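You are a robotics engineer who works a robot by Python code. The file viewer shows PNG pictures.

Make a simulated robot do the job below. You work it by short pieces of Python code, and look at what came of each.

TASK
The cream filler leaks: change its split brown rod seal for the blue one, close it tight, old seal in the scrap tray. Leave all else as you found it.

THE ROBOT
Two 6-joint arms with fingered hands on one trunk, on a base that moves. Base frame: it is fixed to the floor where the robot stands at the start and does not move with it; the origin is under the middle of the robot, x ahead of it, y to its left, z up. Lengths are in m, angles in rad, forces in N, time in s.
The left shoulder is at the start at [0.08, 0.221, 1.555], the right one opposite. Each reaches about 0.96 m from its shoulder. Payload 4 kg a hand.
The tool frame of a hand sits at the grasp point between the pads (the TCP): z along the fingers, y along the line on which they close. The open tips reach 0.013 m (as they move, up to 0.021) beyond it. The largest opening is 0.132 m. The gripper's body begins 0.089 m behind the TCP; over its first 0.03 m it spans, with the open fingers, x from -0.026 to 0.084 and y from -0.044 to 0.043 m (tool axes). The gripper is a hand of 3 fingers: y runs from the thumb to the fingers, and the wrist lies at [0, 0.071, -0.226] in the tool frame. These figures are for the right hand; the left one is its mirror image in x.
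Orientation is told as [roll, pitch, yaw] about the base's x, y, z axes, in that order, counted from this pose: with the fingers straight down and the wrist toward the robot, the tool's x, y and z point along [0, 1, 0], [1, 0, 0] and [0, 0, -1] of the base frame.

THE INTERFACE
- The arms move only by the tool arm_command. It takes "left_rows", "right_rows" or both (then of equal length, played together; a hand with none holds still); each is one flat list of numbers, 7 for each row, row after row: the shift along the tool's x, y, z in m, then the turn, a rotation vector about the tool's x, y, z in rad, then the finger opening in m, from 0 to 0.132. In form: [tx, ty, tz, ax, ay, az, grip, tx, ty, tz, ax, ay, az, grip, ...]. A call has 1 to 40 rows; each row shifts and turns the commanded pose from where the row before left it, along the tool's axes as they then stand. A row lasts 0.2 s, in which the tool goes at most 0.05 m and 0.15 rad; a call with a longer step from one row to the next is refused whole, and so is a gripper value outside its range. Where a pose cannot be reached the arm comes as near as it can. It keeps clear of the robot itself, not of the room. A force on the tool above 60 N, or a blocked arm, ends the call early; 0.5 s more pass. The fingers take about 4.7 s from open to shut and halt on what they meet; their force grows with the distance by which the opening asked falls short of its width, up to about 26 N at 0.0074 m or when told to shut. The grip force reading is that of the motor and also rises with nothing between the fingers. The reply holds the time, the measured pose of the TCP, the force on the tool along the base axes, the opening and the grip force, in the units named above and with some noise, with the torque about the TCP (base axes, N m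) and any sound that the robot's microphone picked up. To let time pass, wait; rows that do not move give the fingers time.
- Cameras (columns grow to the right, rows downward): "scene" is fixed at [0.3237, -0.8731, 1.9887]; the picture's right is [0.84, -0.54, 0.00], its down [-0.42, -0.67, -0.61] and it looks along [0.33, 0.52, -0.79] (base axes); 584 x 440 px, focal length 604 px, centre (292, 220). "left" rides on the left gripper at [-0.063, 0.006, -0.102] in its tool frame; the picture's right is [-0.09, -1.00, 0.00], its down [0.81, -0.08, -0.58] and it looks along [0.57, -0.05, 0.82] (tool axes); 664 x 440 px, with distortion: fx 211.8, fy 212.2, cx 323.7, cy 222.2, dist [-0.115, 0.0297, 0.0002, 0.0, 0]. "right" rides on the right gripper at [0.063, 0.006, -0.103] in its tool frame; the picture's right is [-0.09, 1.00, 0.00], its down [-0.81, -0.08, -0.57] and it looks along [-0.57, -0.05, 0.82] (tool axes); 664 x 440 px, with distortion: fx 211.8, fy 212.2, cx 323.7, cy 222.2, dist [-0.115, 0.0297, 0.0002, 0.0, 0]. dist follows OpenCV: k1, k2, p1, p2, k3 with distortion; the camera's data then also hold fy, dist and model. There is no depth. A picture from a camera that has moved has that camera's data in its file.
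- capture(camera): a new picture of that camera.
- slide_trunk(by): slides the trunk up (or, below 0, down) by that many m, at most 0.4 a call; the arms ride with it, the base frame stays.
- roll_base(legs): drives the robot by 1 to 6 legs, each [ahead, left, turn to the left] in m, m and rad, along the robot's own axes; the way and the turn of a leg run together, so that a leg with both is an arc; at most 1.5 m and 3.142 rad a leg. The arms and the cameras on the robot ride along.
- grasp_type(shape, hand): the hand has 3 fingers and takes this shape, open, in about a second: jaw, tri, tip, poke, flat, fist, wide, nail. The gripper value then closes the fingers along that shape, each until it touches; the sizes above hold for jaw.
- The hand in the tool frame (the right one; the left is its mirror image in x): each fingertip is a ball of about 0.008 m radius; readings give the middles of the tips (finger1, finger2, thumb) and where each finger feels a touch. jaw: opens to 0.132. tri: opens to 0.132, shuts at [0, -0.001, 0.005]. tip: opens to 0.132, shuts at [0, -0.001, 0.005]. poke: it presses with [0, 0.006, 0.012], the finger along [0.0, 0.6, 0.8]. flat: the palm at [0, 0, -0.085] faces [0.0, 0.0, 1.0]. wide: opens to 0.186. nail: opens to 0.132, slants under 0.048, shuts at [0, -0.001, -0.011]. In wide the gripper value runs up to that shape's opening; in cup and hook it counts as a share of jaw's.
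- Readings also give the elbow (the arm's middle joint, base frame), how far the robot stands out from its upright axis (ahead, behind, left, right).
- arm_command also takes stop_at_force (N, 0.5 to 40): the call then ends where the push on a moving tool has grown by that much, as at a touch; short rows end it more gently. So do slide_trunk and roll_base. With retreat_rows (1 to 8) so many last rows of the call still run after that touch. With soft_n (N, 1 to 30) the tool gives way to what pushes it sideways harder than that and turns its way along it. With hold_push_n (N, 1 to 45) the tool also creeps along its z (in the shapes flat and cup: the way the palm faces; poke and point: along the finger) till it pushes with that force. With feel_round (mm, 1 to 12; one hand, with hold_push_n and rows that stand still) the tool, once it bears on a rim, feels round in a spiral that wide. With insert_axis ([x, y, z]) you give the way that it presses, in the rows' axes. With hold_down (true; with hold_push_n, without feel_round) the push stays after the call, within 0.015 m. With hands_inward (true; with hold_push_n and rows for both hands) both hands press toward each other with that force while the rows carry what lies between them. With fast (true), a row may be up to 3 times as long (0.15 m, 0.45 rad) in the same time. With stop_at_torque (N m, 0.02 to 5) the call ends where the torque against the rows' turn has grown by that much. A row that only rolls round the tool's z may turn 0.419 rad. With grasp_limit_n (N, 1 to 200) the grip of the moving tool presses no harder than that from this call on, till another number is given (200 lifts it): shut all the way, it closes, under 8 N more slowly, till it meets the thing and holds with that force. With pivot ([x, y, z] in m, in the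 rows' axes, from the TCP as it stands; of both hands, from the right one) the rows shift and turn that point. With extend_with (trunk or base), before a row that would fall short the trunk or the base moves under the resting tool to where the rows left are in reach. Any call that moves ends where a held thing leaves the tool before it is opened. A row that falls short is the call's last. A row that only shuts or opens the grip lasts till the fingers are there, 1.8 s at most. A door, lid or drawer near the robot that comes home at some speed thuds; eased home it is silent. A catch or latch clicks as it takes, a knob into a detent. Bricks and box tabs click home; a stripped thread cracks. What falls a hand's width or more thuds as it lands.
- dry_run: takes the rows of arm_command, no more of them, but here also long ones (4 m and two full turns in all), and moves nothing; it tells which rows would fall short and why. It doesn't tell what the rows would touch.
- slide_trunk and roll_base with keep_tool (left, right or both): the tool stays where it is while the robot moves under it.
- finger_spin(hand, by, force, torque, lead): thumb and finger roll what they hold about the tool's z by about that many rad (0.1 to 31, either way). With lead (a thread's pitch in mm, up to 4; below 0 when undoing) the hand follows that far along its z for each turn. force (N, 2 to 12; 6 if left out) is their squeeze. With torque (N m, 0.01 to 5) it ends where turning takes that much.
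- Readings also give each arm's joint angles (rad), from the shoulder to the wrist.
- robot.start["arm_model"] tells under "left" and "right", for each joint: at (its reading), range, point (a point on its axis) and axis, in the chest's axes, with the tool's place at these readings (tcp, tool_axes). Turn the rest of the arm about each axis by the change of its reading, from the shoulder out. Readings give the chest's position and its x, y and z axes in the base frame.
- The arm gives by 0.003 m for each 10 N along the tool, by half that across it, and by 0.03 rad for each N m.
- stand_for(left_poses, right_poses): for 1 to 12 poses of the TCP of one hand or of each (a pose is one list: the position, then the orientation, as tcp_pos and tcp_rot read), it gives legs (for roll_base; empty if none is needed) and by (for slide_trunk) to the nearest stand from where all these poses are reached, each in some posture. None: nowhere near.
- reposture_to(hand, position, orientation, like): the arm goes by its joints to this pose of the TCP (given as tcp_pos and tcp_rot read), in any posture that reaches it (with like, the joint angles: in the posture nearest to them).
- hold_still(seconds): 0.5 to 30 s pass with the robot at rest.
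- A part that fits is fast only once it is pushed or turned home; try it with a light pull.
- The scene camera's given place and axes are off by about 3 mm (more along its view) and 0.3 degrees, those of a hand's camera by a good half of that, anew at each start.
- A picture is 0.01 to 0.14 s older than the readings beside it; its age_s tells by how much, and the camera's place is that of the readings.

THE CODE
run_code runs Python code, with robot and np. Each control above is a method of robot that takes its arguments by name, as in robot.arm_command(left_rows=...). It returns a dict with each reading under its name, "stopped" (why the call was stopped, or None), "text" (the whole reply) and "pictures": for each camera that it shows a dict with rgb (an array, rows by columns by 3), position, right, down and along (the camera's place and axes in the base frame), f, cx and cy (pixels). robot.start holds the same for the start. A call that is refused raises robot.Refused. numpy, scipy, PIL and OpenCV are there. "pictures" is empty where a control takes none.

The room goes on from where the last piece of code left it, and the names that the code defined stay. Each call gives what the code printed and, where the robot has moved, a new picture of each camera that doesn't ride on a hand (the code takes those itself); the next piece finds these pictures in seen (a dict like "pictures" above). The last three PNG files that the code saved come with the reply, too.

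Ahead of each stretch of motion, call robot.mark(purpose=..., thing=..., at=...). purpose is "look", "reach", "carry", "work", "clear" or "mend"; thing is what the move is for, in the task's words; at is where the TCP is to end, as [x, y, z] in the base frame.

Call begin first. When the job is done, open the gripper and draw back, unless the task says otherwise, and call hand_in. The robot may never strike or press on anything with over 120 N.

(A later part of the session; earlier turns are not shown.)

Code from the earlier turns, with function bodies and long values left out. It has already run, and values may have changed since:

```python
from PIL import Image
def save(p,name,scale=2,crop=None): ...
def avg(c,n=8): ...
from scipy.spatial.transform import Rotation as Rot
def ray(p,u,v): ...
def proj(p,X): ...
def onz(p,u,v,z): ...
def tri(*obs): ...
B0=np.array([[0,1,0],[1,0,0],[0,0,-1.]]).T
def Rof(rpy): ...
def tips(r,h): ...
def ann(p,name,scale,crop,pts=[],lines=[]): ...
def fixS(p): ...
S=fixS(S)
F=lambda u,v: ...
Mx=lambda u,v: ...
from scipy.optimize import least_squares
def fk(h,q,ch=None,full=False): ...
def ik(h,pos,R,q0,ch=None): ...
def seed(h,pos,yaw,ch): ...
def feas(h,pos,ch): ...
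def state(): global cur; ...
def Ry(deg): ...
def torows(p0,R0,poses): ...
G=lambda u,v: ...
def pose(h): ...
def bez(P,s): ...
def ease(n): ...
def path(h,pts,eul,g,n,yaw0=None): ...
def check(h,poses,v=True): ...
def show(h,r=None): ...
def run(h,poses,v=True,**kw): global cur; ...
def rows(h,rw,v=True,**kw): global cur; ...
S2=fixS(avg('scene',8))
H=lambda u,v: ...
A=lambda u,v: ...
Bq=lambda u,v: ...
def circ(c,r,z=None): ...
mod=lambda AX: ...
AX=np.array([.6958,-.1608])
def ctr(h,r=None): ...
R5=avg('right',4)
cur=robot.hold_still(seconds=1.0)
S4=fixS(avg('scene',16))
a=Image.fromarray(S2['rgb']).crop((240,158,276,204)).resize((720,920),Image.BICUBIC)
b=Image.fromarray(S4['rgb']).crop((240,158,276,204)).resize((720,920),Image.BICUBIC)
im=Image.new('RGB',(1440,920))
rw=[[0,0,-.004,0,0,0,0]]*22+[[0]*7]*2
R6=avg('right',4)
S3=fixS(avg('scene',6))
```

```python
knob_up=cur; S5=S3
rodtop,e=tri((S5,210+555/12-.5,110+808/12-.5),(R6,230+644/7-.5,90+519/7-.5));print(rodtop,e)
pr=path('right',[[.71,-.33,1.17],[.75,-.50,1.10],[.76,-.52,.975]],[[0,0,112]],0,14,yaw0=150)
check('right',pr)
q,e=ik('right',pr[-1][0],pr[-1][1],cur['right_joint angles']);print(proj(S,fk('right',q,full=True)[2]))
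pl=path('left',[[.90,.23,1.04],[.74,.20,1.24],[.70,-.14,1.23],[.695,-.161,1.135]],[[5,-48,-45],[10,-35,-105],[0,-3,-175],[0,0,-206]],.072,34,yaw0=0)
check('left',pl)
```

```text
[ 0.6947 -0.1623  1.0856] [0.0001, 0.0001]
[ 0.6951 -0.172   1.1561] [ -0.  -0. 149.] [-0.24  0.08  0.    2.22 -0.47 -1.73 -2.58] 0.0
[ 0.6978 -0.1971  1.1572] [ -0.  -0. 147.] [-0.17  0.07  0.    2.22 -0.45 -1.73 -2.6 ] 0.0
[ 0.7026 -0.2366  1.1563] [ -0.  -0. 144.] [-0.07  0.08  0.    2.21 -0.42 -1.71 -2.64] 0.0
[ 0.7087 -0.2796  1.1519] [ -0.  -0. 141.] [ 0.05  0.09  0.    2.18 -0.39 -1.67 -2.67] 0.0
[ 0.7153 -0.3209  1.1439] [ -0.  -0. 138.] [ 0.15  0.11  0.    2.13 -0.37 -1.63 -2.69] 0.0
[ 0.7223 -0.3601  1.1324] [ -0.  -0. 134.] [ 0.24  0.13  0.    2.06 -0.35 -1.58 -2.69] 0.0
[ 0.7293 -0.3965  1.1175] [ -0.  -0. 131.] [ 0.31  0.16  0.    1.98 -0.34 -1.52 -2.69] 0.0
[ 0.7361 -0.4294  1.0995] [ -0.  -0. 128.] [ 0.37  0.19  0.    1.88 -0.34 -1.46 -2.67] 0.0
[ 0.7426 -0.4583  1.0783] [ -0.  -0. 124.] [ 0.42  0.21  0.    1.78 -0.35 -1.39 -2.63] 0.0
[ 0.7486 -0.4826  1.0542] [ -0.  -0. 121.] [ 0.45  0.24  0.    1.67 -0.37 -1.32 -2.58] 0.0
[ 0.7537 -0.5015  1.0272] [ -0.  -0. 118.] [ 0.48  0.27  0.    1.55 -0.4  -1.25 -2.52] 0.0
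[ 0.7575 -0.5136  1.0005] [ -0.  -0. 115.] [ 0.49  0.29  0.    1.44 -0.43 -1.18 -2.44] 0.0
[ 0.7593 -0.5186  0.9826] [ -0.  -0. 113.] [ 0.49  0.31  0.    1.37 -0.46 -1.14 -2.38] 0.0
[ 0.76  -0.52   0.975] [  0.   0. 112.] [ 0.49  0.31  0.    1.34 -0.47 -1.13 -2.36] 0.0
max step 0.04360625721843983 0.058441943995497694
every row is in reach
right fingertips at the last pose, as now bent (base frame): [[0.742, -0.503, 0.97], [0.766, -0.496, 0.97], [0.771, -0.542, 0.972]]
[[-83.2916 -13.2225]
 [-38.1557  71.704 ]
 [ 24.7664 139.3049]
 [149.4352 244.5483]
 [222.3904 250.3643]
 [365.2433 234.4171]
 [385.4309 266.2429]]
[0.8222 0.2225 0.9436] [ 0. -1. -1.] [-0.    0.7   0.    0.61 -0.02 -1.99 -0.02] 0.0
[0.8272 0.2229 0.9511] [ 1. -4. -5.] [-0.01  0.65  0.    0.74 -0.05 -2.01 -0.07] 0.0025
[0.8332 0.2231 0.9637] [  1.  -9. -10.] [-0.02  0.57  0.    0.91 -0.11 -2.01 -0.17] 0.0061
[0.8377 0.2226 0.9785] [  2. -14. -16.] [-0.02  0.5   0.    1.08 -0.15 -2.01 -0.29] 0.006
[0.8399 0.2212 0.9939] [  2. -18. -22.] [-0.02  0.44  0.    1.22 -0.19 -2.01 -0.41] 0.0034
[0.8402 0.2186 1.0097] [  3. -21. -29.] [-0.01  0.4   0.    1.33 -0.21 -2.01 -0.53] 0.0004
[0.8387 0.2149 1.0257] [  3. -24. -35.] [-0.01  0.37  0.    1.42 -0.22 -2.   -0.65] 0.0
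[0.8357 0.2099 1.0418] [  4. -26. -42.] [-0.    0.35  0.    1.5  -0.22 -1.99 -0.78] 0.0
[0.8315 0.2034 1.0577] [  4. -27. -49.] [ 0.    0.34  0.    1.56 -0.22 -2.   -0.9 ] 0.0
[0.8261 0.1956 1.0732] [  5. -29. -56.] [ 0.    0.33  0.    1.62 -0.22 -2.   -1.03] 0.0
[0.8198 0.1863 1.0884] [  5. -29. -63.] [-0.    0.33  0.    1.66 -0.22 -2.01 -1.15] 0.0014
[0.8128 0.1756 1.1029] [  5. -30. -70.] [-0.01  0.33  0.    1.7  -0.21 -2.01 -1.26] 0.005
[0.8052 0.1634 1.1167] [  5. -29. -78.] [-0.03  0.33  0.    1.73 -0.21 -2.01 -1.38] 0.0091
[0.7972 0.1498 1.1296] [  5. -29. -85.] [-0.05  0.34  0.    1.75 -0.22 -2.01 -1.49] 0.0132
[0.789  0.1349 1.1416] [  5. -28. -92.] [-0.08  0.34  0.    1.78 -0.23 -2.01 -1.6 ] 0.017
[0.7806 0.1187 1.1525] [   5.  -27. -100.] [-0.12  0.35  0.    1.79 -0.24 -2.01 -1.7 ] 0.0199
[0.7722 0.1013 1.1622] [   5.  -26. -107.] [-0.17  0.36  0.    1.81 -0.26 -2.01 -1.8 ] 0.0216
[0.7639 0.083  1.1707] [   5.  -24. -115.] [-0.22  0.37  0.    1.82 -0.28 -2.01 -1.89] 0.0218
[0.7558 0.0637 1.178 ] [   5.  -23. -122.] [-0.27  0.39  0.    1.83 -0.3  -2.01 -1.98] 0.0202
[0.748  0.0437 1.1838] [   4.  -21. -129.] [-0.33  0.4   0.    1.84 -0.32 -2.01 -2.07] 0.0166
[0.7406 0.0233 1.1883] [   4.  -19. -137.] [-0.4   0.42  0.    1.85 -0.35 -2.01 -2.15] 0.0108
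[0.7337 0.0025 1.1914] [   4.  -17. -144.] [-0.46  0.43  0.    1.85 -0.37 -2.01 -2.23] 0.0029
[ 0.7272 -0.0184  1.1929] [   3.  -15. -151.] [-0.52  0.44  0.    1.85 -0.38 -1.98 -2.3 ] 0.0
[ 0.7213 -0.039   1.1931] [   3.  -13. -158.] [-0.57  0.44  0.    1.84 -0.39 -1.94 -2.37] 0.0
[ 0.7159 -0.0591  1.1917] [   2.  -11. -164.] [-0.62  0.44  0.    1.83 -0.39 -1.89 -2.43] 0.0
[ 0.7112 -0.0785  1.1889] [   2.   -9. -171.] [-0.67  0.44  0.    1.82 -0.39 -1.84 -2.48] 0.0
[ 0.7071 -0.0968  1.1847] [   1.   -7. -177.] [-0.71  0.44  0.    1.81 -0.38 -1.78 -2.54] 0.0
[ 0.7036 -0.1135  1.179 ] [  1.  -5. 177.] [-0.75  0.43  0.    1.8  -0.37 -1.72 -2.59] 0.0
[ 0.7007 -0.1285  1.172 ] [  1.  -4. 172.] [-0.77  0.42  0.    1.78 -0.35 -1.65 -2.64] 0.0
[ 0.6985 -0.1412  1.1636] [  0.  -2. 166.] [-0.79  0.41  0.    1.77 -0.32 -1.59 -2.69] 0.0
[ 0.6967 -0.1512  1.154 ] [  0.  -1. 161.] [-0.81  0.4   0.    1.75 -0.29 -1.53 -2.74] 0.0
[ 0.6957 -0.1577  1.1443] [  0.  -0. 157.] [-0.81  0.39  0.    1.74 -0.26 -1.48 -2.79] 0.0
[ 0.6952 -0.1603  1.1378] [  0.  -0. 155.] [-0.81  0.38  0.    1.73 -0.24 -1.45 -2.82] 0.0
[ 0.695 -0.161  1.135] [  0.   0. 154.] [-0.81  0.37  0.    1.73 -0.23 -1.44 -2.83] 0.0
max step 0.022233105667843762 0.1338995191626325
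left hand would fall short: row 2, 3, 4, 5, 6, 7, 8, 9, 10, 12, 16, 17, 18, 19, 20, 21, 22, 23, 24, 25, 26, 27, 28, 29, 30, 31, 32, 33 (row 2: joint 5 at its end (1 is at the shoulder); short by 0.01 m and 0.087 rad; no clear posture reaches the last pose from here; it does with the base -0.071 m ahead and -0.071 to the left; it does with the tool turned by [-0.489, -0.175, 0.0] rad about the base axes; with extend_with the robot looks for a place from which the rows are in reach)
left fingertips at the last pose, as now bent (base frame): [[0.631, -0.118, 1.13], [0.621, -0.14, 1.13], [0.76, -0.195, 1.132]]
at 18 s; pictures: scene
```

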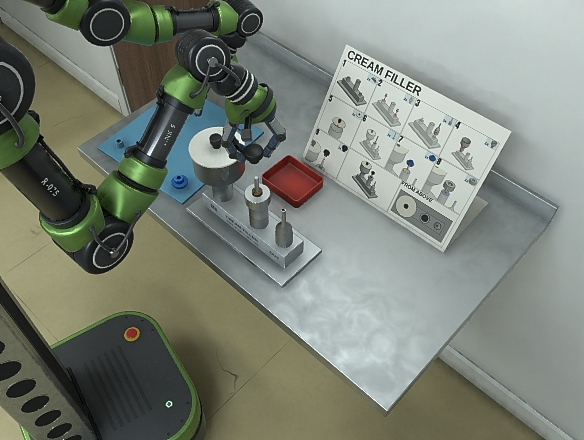

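```python
def chest(): return [np.array(cur['chest position']),np.array(cur['chest axes']).T]
def jpath(h,pts,yaw,g,n,Rend=None):
    ch=chest();p0,R0=pose(h);q0=np.array(cur[h+'_joint angles']);pe=np.array(pts[-1]);Re=Ry(yaw) if Rend is None else Rend
    q1,e=ik(h,pe,Re,seed(h,pe,np.radians(yaw),ch),ch);assert e<1e-3,e
    dR=Rot.from_matrix(R0@fk(h,q0,ch)[1].T).as_rotvec();out=[];x=q0[[0,1,3]]
    for s in ease(n):
        p=bez([p0]+list(pts),s);q=q0+(q1-q0)*s
        def f(x): q[[0,1,3]]=x;return fk(h,q,ch)[0]-p
        x=least_squares(f,x).x;q[[0,1,3]]=x
        out.append((p,Rot.from_rotvec(dR*(1-s)).as_matrix()@Rot.from_matrix(fk(h,q,ch)[1]).as_matrix(),g))
    return out
pr=path('right',[[.71,-.34,1.17],[.745,-.53,1.10],[.755,-.55,.975]],[[0,0,110]],0,15,yaw0=150)
pl=jpath('left',[[.90,.22,1.03],[.78,.18,1.22],[.70,-.14,1.24],[.695,-.162,1.135]],-206,.072,30)
pr2=pr+[pr[-1]]*(len(pl)-len(pr))
for p,R,g in pl[::2]: print(p,np.degrees(Rot.from_matrix(R@B0.T).as_euler('xyz')).round())
a=np.array(torows(*pose('left'),pl)).reshape(-1,7);print(np.linalg.norm(a[:,:3],axis=1).max(),np.linalg.norm(a[:,3:6],axis=1).max())
print(robot.dry_run(left_rows=torows(*pose('left'),pl),right_rows=torows(*pose('right'),pr2))['text'])
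```

```text
[0.8225 0.2222 0.9437] [-1. -5. -1.]
[0.8354 0.2206 0.9649] [ -3. -17.  -7.]
[0.8436 0.2148 0.9973] [ -4. -27. -17.]
[0.8429 0.2034 1.032 ] [ -0. -35. -31.]
[0.8352 0.1855 1.0667] [  7. -40. -47.]
[0.8222 0.1606 1.0998] [ 16. -42. -67.]
[0.8058 0.1289 1.1296] [ 26. -39. -87.]
[0.7872 0.0913 1.1547] [  32.  -34. -106.]
[0.7679 0.0489 1.1741] [  35.  -26. -123.]
[0.749  0.0035 1.1867] [  35.  -18. -139.]
[ 0.7318 -0.0423  1.1918] [  32.  -11. -153.]
[ 0.717  -0.0856  1.1889] [  26.   -4. -168.]
[ 0.7055 -0.1229  1.1777] [ 18.  -0. 178.]
[ 0.6979 -0.1502  1.1581] [  8.   1. 165.]
[ 0.6952 -0.1611  1.1385] [  1.   0. 155.]
0.02541542725447855 0.1551861053867183
left hand would fall short: row 1, 2, 3, 4, 5, 6, 7, 8, 9, 10, 11, 12, 13, 14, 15, 16, 17, 18, 19 (row 1: joint 5 at its end (1 is at the shoulder); short by 0.004 m and 0.07 rad; no clear posture reaches the last pose from here; it does with the base -0.071 m ahead and -0.071 to the left; it does with the tool turned by [-0.489, -0.175, 0.0] rad about the base axes; with extend_with the robot looks for a place from which the rows are in reach)
left fingertips at the last pose, as now bent (base frame): [[0.631, -0.119, 1.13], [0.621, -0.141, 1.13], [0.76, -0.195, 1.131]]
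right fingertips at the last pose, as now bent (base frame): [[0.738, -0.532, 0.969], [0.762, -0.526, 0.97], [0.765, -0.572, 0.972]]
at 18 s; pictures: scene
```

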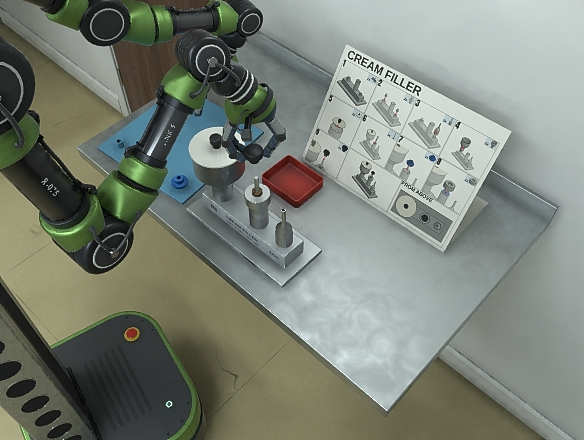

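```python
pl=path('left',[[.905,.22,.99],[.80,.19,1.04],[.76,.06,1.22],[.70,-.15,1.21],[.695,-.162,1.135]],[[0,-36,-40],[4,-24,-85],[12,-22,-130],[4,-2,-172],[0,0,-206]],.072,32,yaw0=0)
pr2=pr+[pr[-1]]*(len(pl)-len(pr))
check('left',pl)
print(robot.dry_run(left_rows=torows(*pose('left'),pl),right_rows=torows(*pose('right'),pr2))['text'])
```

```text
[0.8232 0.2222 0.9426] [ 0. -1. -1.] [-0.    0.71  0.    0.59 -0.02 -1.98 -0.03] 0.0
[0.8301 0.2218 0.9474] [ 0. -4. -5.] [-0.01  0.66  0.    0.71 -0.06 -1.99 -0.09] 0.0
[0.8386 0.2206 0.9551] [  0.  -9. -12.] [-0.02  0.6   0.    0.85 -0.11 -1.99 -0.2 ] 0.0
[0.8448 0.2184 0.9642] [  0. -13. -19.] [-0.02  0.54  0.    0.98 -0.16 -1.97 -0.33] 0.0
[0.848  0.2151 0.9738] [  1. -16. -26.] [-0.02  0.5   0.    1.08 -0.19 -1.95 -0.46] 0.0
[0.8487 0.2107 0.9842] [  1. -18. -33.] [-0.02  0.47  0.    1.16 -0.22 -1.94 -0.59] 0.0
[0.8473 0.2051 0.9952] [  1. -20. -40.] [-0.02  0.44  0.    1.24 -0.24 -1.93 -0.72] 0.0
[0.8441 0.1981 1.007 ] [  2. -22. -48.] [-0.03  0.42  0.    1.31 -0.26 -1.92 -0.85] 0.0
[0.8394 0.1897 1.0195] [  2. -23. -55.] [-0.04  0.4   0.    1.37 -0.28 -1.92 -0.97] 0.0
[0.8335 0.1798 1.0325] [  3. -23. -62.] [-0.05  0.38  0.    1.43 -0.29 -1.92 -1.1 ] 0.0
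[0.8268 0.1685 1.0461] [  3. -23. -70.] [-0.07  0.37  0.    1.49 -0.3  -1.92 -1.21] 0.0
[0.8193 0.1557 1.06  ] [  4. -23. -77.] [-0.09  0.36  0.    1.54 -0.32 -1.93 -1.33] 0.0
[0.8113 0.1415 1.074 ] [  4. -23. -85.] [-0.12  0.36  0.    1.59 -0.33 -1.94 -1.44] 0.0
[0.8029 0.1259 1.0879] [  5. -22. -92.] [-0.16  0.36  0.    1.64 -0.34 -1.94 -1.54] 0.0
[0.7943 0.109  1.1016] [  5. -21. -99.] [-0.19  0.36  0.    1.68 -0.36 -1.95 -1.64] 0.0
[0.7856 0.0909 1.1149] [   6.  -20. -107.] [-0.24  0.36  0.    1.72 -0.37 -1.95 -1.74] 0.0
[0.7769 0.0718 1.1274] [   6.  -19. -114.] [-0.28  0.36  0.    1.75 -0.38 -1.95 -1.83] 0.0
[0.7683 0.0517 1.139 ] [   6.  -18. -121.] [-0.33  0.37  0.    1.78 -0.39 -1.95 -1.92] 0.0
[0.7599 0.0309 1.1494] [   6.  -16. -129.] [-0.39  0.38  0.    1.8  -0.4  -1.94 -2.  ] 0.0
[0.7516 0.0097 1.1585] [   6.  -15. -136.] [-0.44  0.39  0.    1.81 -0.41 -1.93 -2.08] 0.0
[ 0.7437 -0.0119  1.1659] [   6.  -13. -143.] [-0.5   0.4   0.    1.82 -0.41 -1.9  -2.15] 0.0
[ 0.7361 -0.0334  1.1717] [   6.  -12. -150.] [-0.55  0.41  0.    1.82 -0.41 -1.88 -2.22] 0.0
[ 0.7289 -0.0545  1.1755] [   5.  -10. -157.] [-0.6   0.42  0.    1.82 -0.41 -1.85 -2.29] 0.0
[ 0.7222 -0.075   1.1774] [   5.   -8. -164.] [-0.65  0.42  0.    1.81 -0.41 -1.81 -2.36] 0.0
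[ 0.716  -0.0944  1.1771] [   4.   -6. -170.] [-0.69  0.43  0.    1.8  -0.4  -1.76 -2.42] 0.0
[ 0.7105 -0.1123  1.1746] [   4.   -5. -177.] [-0.73  0.43  0.    1.79 -0.38 -1.71 -2.49] 0.0
[ 0.7055 -0.1283  1.1699] [  3.  -3. 177.] [-0.76  0.42  0.    1.78 -0.36 -1.65 -2.56] 0.0
[ 0.7014 -0.1419  1.1631] [  2.  -2. 170.] [-0.79  0.41  0.    1.76 -0.34 -1.6  -2.62] 0.0
[ 0.6981 -0.1524  1.1543] [  1.  -1. 164.] [-0.8   0.4   0.    1.75 -0.3  -1.54 -2.7 ] 0.0
[ 0.6961 -0.159   1.1447] [  1.  -0. 159.] [-0.81  0.39  0.    1.74 -0.27 -1.48 -2.77] 0.0
[ 0.6952 -0.1614  1.1379] [  0.  -0. 155.] [-0.81  0.38  0.    1.73 -0.24 -1.45 -2.81] 0.0
[ 0.695 -0.162  1.135] [ -0.   0. 154.] [-0.81  0.37  0.    1.73 -0.23 -1.44 -2.83] 0.0
max step 0.02474048046536674 0.14106009837528713
left hand would fall short: row 24, 25, 26, 27, 28, 29, 30, 31 (row 24: the arm would meet the other arm; short by 0.007 m and 0.035 rad; no clear posture reaches the last pose from here; it does with the base -0.071 m ahead and -0.071 to the left; it does with the tool turned by [-0.489, -0.175, 0.0] rad about the base axes; with extend_with the robot looks for a place from which the rows are in reach)
left fingertips at the last pose, as now bent (base frame): [[0.631, -0.119, 1.131], [0.621, -0.141, 1.131], [0.76, -0.195, 1.132]]
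every row is in reach
left fingertips at the last pose, as now bent (base frame): [[0.631, -0.119, 1.131], [0.621, -0.141, 1.131], [0.76, -0.195, 1.132]]
right fingertips at the last pose, as now bent (base frame): [[0.738, -0.532, 0.969], [0.762, -0.526, 0.97], [0.765, -0.572, 0.972]]
at 18 s; pictures: scene
```

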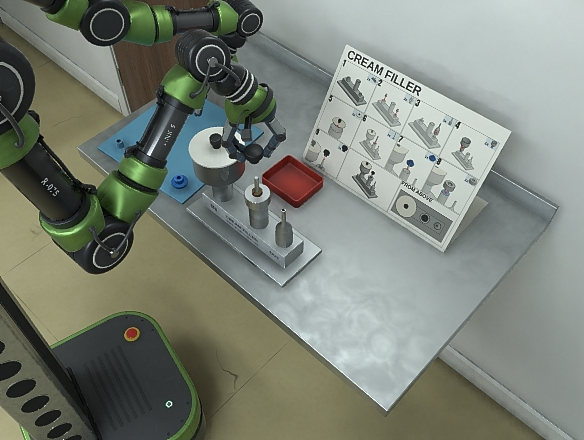

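```python
def run2(pl,pr,**kw):
    global cur
    n=max(len(pl),len(pr));pl=pl+[pl[-1]]*(n-len(pl));pr=pr+[pr[-1]]*(n-len(pr))
    cur=robot.arm_command(left_rows=torows(*pose('left'),pl),right_rows=torows(*pose('right'),pr),**kw)
    show('left');show('right')
robot.mark(purpose='reach',thing='screw cap over the rod seal',at=[0.695,-0.162,1.028])
run2(pl,pr)
L2=avg('left',6);save(L2,'l.png',2.5)
ann(L2,'a.png',9,(250,110,400,260),lines=[circ(AX,.026,1.035),circ(rodtop,.005)])
```

```text
t 25.9 stopped None
  left_tcp_pos: [0.693, -0.1616, 1.1352]
  left_tcp_rot: [-0.007, 0.002, 2.69]
  left_contact_force: [0.7, 0.4, -1.2]
  left_wrist_torque: [-0.04, -0.01, 0.01]
  left_finger_gap: 0.0721
  left_grip_force: 0.2
  left_fingertips: [[-0.013, 0.0443, 0.0059], [0.0122, 0.0436, 0.0061], [0.0008, -0.0454, 0.0041]]
  left_joint angles: [-0.822, 0.36, 0.0, 1.756, -0.241, -1.449, -2.827]
  left joints allow a turn about the tool's z of: [0.175, -1.222]
  right joints allow a turn about the tool's z of: [2.269, -0.349]
t 25.9 stopped None
  right_tcp_pos: [0.7568, -0.5486, 0.9745]
  right_tcp_rot: [-0.004, -0.001, 1.922]
  right_contact_force: [-0.4, 0.0, -0.6]
  right_wrist_torque: [0.01, -0.01, 0.0]
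  right_finger_gap: 0.0312
  right_grip_force: 14.0
  right_fingertips: [[0.0118, 0.0209, 0.0042], [-0.0121, 0.0181, 0.0038], [-0.0006, -0.0258, 0.0034]]
  right_touch: [[0.0101, 0.0169, 0.0028], [-0.0084, 0.0146, 0.0027], [0.0009, -0.02, 0.0052]]
  right_joint angles: [0.546, 0.335, 0.0, 1.312, -0.461, -1.112, -2.374]
  left joints allow a turn about the tool's z of: [0.175, -1.222]
  right joints allow a turn about the tool's z of: [2.269, -0.349]
at 26 s; pictures: scene, l.png, a.png
```

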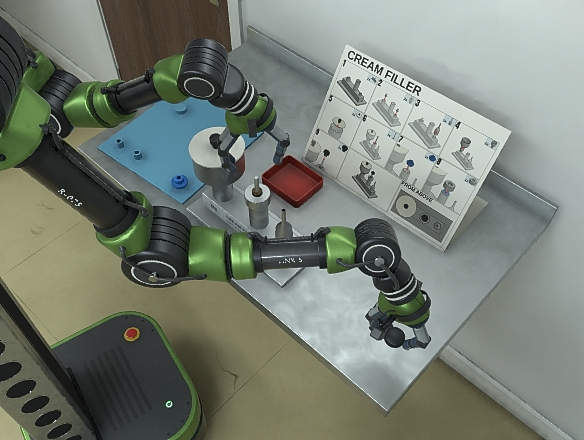

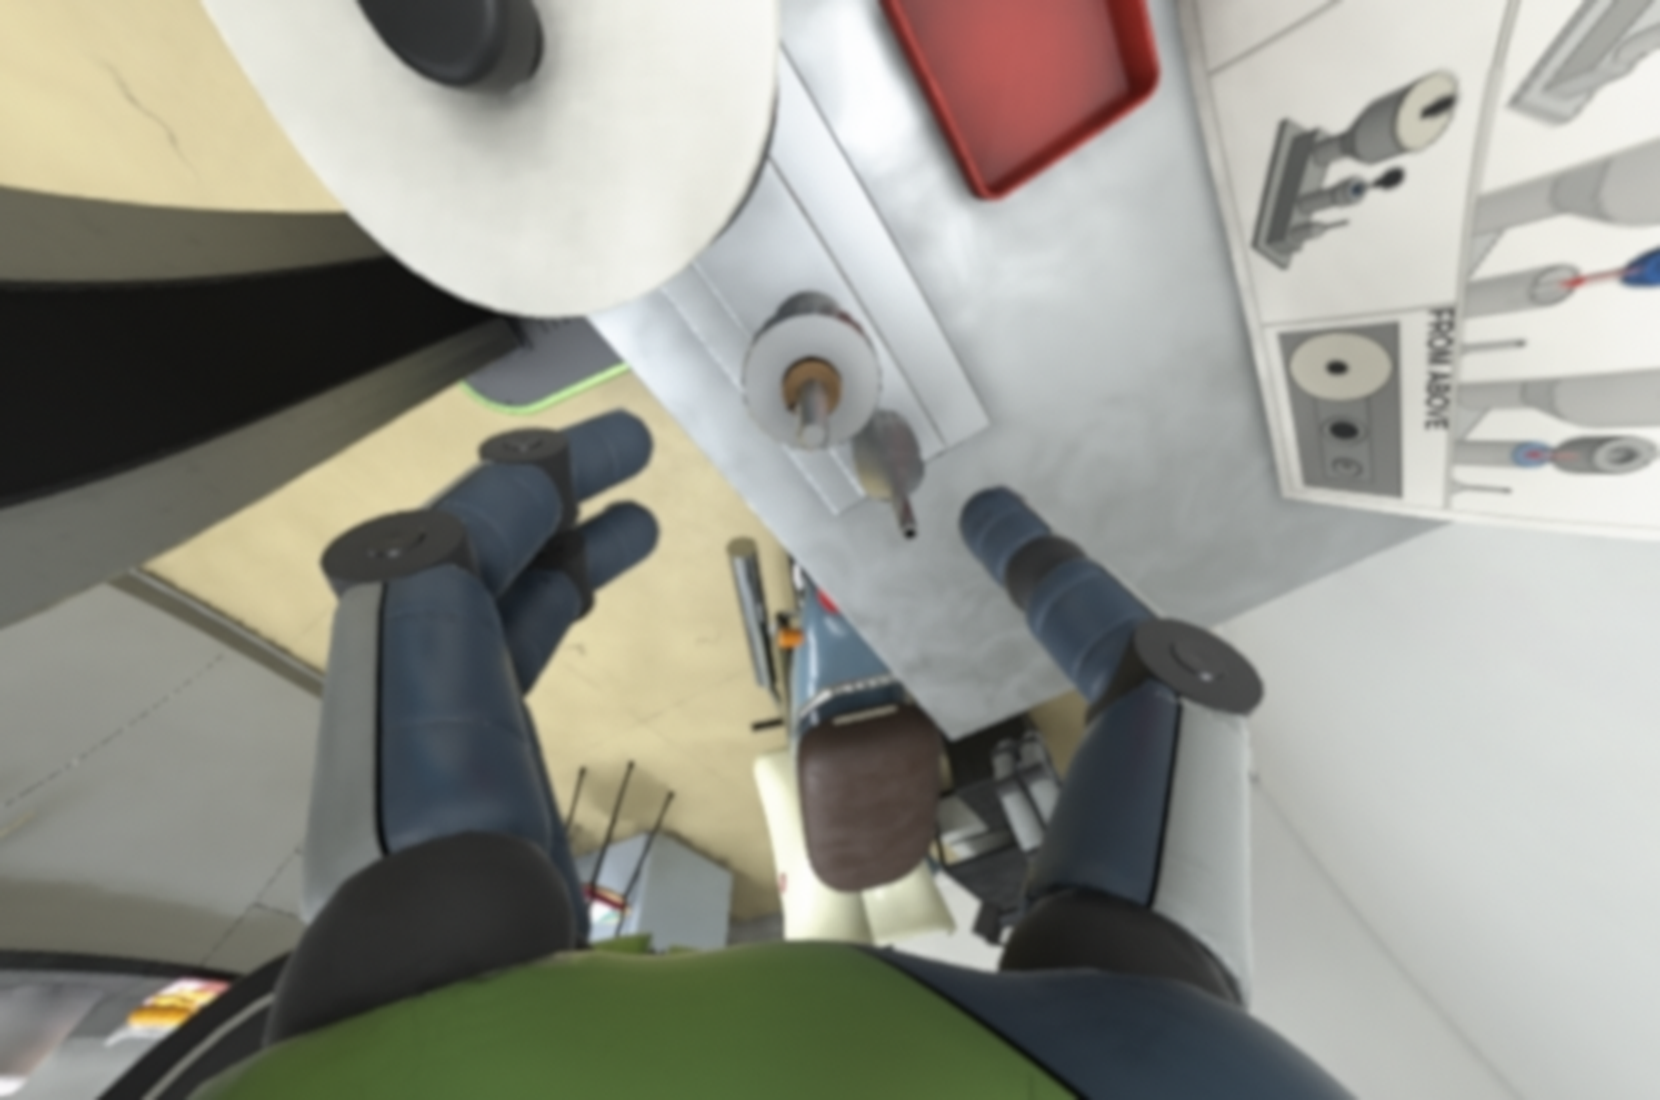

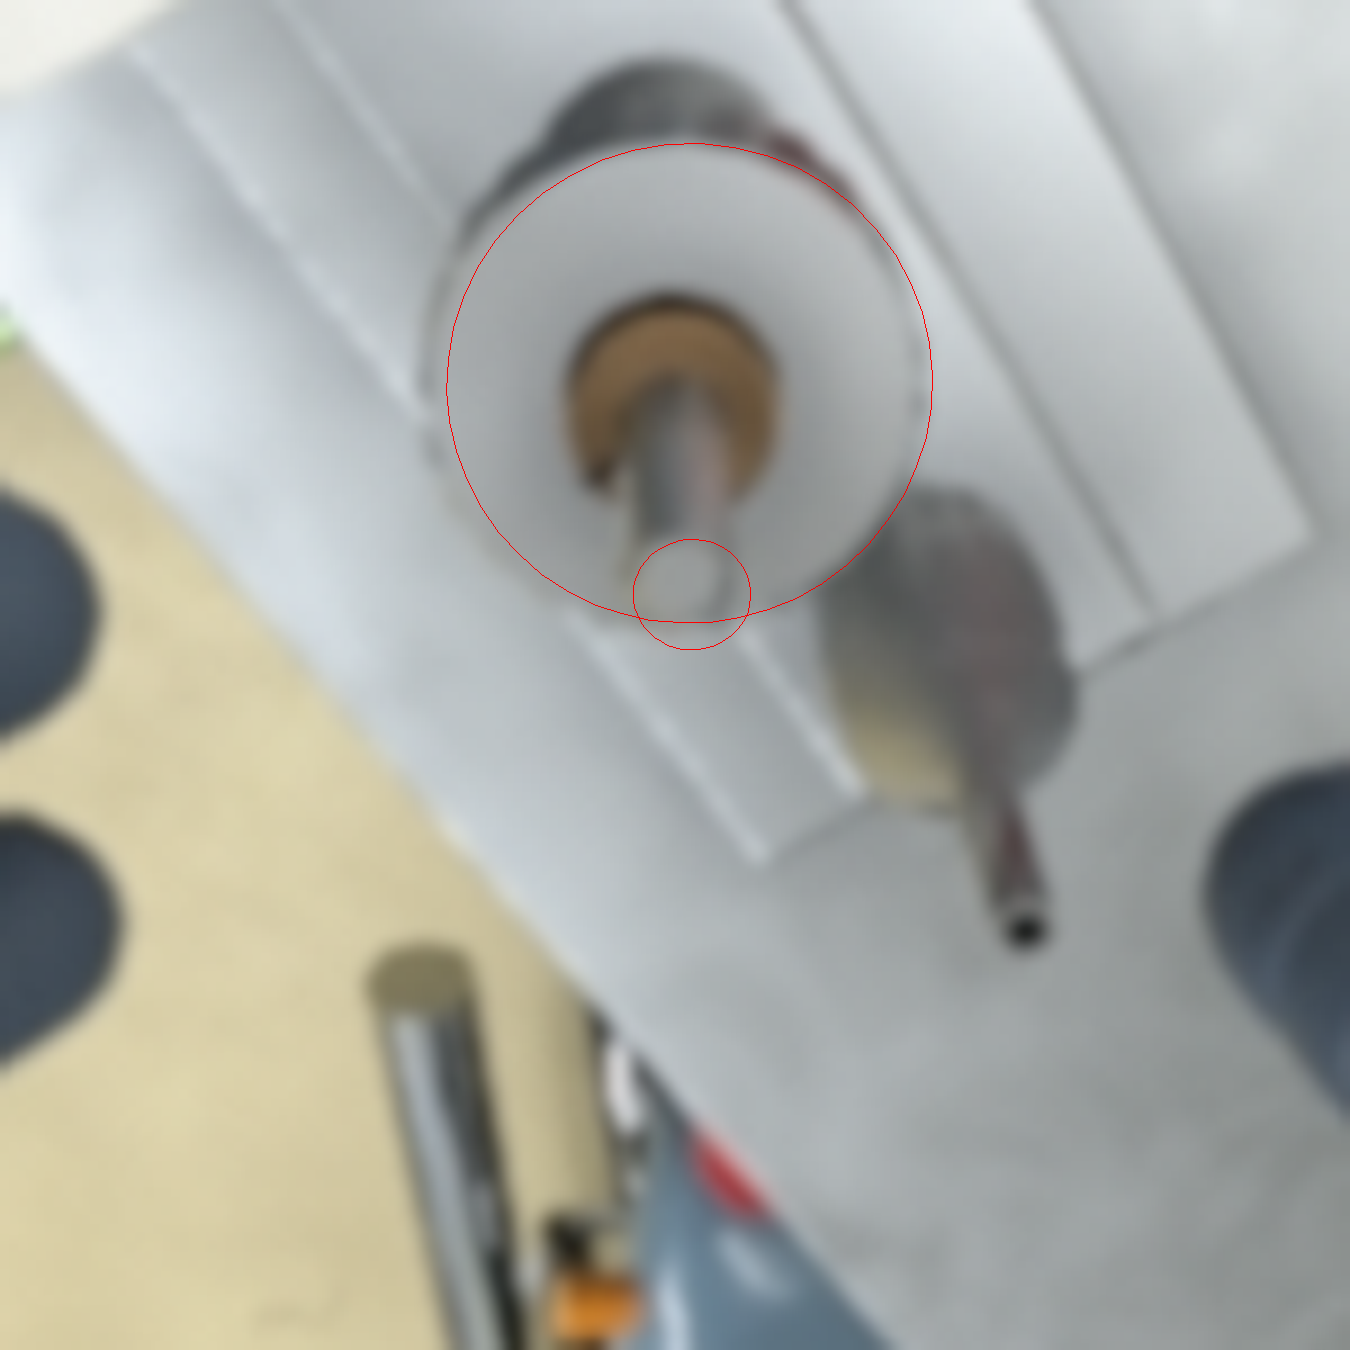

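```python
p0,Rm=pose('left')
for n,uv,x in [('f knuckle out',H(323,565),-.022),('f knuckle ctr',H(393,545),-.022),('t knuckle out',H(1263,690),-.011),('t ctr',H(1195,662),-.011)]:
    o,d=ray(L2,*uv);o=Rm.T@(o-p0);d=Rm.T@d;print(n,o+d*(x-o[0])/d[0])
E=np.array([onz(L2,*H(*uv),1.087)[:2] for uv in [(205,0),(280,130),(380,248),(470,300),(560,317),(650,292),(720,230),(765,150),(779,50)]])
s=np.linalg.lstsq(np.c_[2*E,np.ones(len(E))],(E**2).sum(1),rcond=None)[0];HC=s[:2];print('lid',HC,np.sqrt(s[2]+HC@HC))
print('cap',onz(L2,250+674/9-.5,110+388/9-.5,1.035))
print('rodtop',tri((L2,250+675/9-.5,110+578/9-.5),(R6,230+644/7-.5,90+519/7-.5)))
print('nozzle',tri((L2,250+1025/9-.5,110+928/9-.5),(R6,230+208/7-.5,90+64/7-.5)))
for yaw in [-210,-206,-202,-124,-118,-112]:
    c=(Ry(yaw).T@np.r_[HC-[.6945,-.161],0])[:2]
    d=lambda hx,y0,y1:np.hypot(max(abs(c[0])-hx,0),max(c[1]-y1,y0-c[1],0))-.06
    print(yaw,round(d(.024,0,.066),4),round(d(.013,-.066,0),4))
R7=avg('right',4);save(R7,'a.png',7,(230,120,430,290))
```

```text
f knuckle out [-0.022   0.0635 -0.0537]
f knuckle ctr [-0.022   0.0576 -0.0485]
t knuckle out [-0.011  -0.0673 -0.0541]
t ctr [-0.011  -0.0587 -0.0487]
lid [ 0.664  -0.0458] 0.06089747347584517
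cap [ 0.6946 -0.1592  1.035 ]
rodtop (array([ 0.6944, -0.1614,  1.0837]), [0.0008, 0.0008])
nozzle (array([ 0.7128, -0.2326,  1.0445]), [0.0004, 0.0004])
-210 0.0032 0.0504
-206 0.0073 0.0497
-202 0.0116 0.0491
-124 0.0424 0.0177
-118 0.0444 0.0113
-112 0.0466 0.0054
at 26 s; pictures: a.png
```

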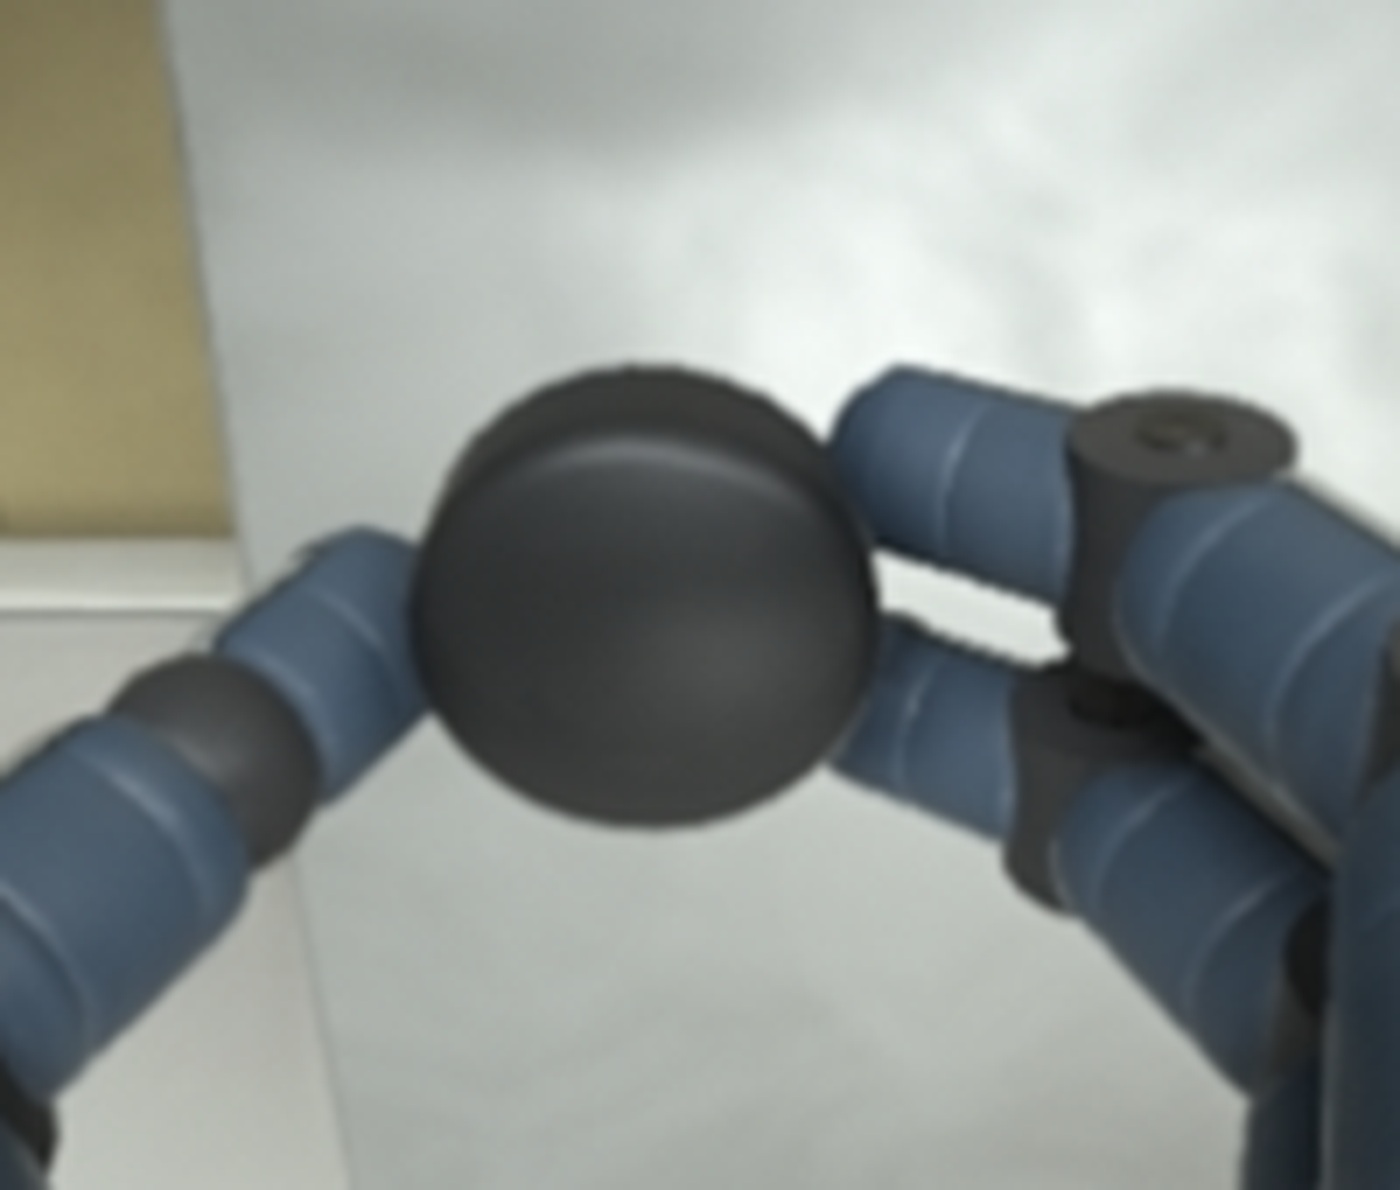

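```python
AX=np.array([.6946,-.1612])
tc=np.r_[AX,1.029]+Ry(-204)@[0,.0015,0]
pl=path('left',[tc+[0,0,.06],tc],[[0,0,-204]],.072,8)
print(robot.dry_run(left_rows=torows(*pose('left'),pl+[(tc,Ry(y),.07) for y in np.linspace(-204,-116,12)]))['text'])
robot.mark(purpose='reach',thing='screw cap over the rod seal',at=tc.tolist())
run('left',pl)
def look(h='left',lines=[],sc=(210,130,310,240),crop=(220,110,430,300)):
    global LP,SP
    LP=avg(h,4);SP=fixS(avg('scene',6))
    ann(LP,'a.png',6,crop,pts=[tips(cur,h)],lines=lines);save(SP,'b.png',10,sc)
look(lines=[circ(AX,.026,1.035),circ([*AX,1.084],.005)]);L3=LP
```

```text
every row is in reach
left fingertips at the last pose, as now bent (base frame): [[0.662, -0.196, 1.024], [0.684, -0.207, 1.024], [0.712, -0.122, 1.025]]
t 28.0 stopped None
  left_tcp_pos: [0.6917, -0.1619, 1.0316]
  left_tcp_rot: [0.009, -0.004, 2.721]
  left_contact_force: [0.9, 0.4, -0.3]
  left_wrist_torque: [-0.02, -0.01, 0.03]
  left_finger_gap: 0.0721
  left_grip_force: 0.1
  left_fingertips: [[-0.013, 0.0443, 0.0059], [0.0122, 0.0436, 0.0061], [0.0008, -0.0454, 0.0041]]
  left_joint angles: [-0.82, 0.279, 0.0, 1.557, -0.265, -1.189, -2.723]
  left joints allow a turn about the tool's z of: [0.175, -1.571]
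at 28 s; pictures: scene, a.png, b.png
```

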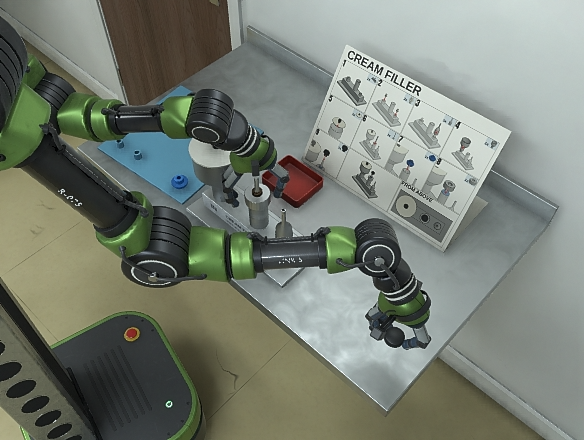

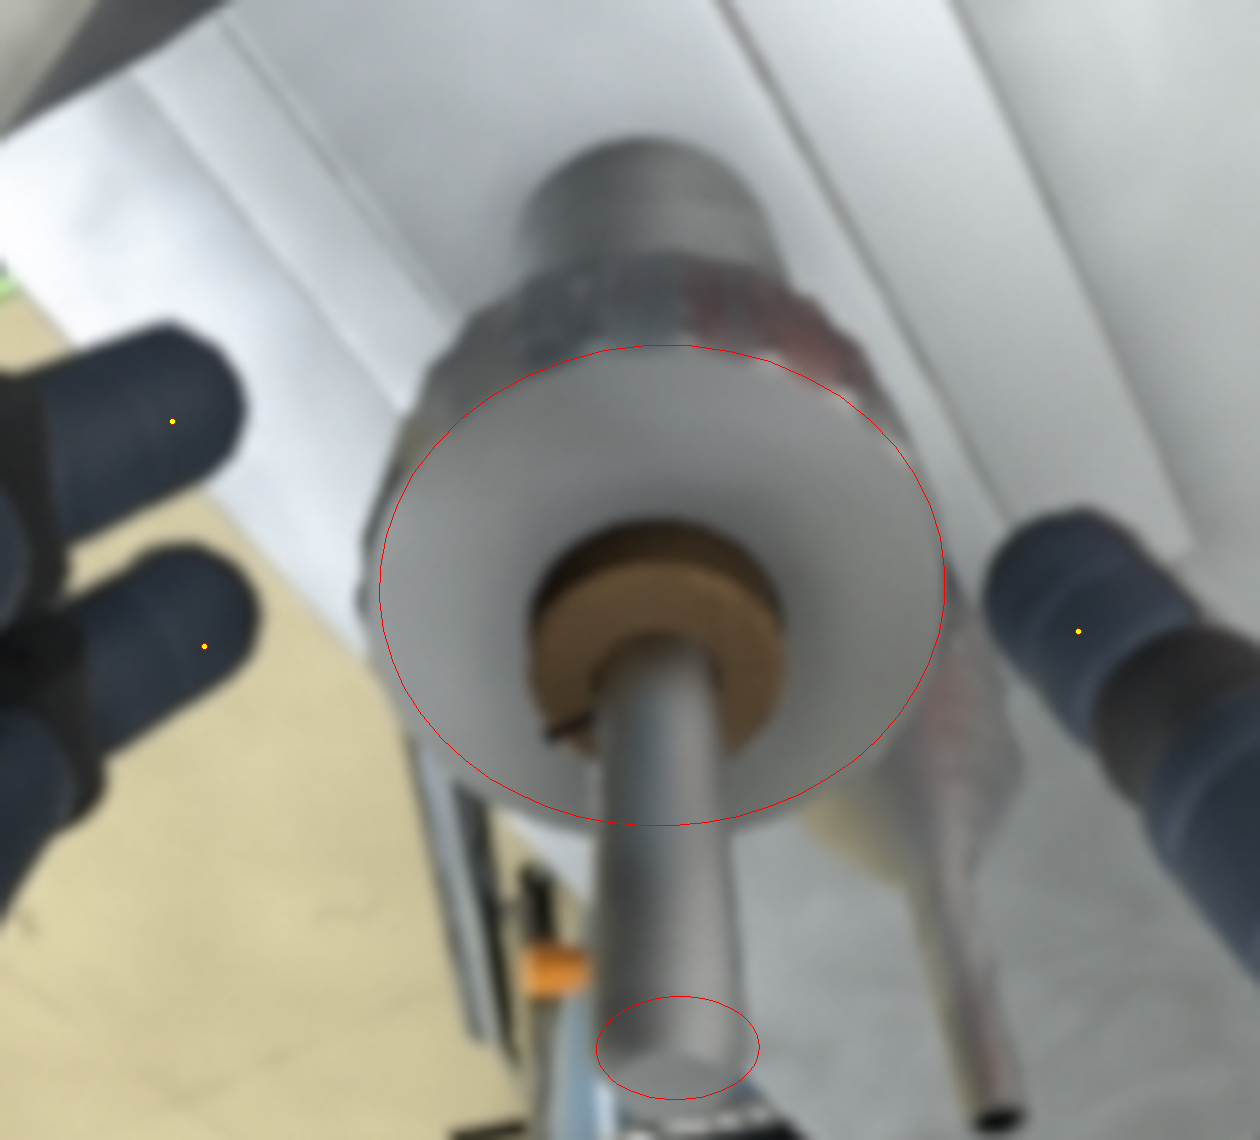

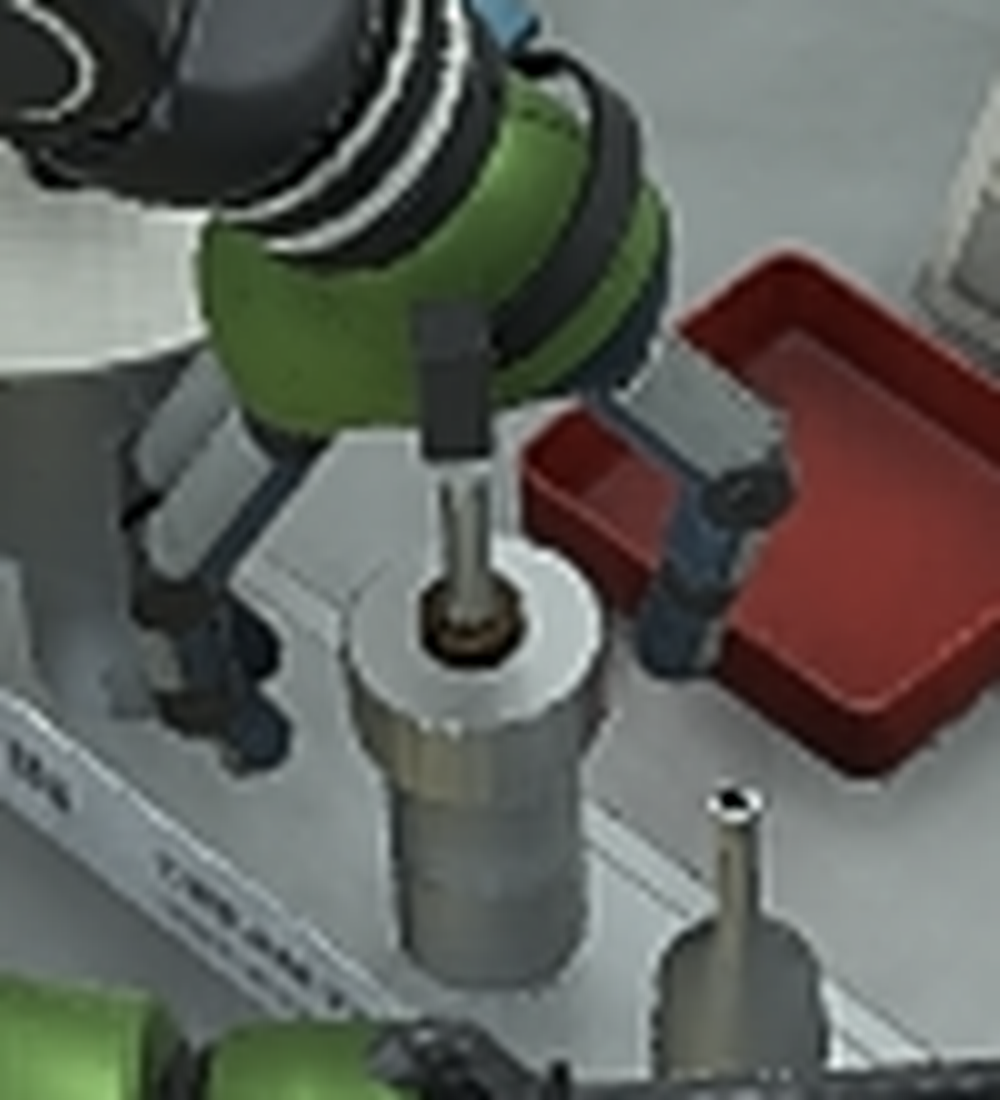

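```python
run('left',[(tc,Ry(-204),.06)]+[(tc,Ry(-204),.0)]*4)
print(ctr('left'))
look(lines=[circ(AX,.026,1.035)]);L4=LP;S6=SP
```

```text
t 30.3 stopped None
  left_tcp_pos: [0.6938, -0.1603, 1.0261]
  left_tcp_rot: [-0.005, 0.001, 2.723]
  left_contact_force: [0.2, -1.4, 0.2]
  left_mean force: [0.17, -0.35, 0.16]
  left_wrist_torque: [0.0, 0.06, 0.08]
  left_finger_gap: 0.0444
  left_grip_force: 26.2
  left_fingertips: [[-0.0118, 0.026, 0.005], [0.0122, 0.0287, 0.0055], [0.0004, -0.0338, 0.0038]]
  left_touch: [[-0.0099, 0.0227, 0.0044], [0.0085, 0.0234, 0.0046], [-0.0001, -0.0281, 0.004]]
  left_joint angles: [-0.824, 0.279, 0.0, 1.543, -0.283, -1.178, -2.717]
  left joints allow a turn about the tool's z of: [0.175, -1.571]
(array([ 0.0035, -0.002 ,  0.0048]), 0.0319, array([ 0.6942, -0.1643,  1.0213]))
at 30 s; pictures: scene, a.png, b.png
```

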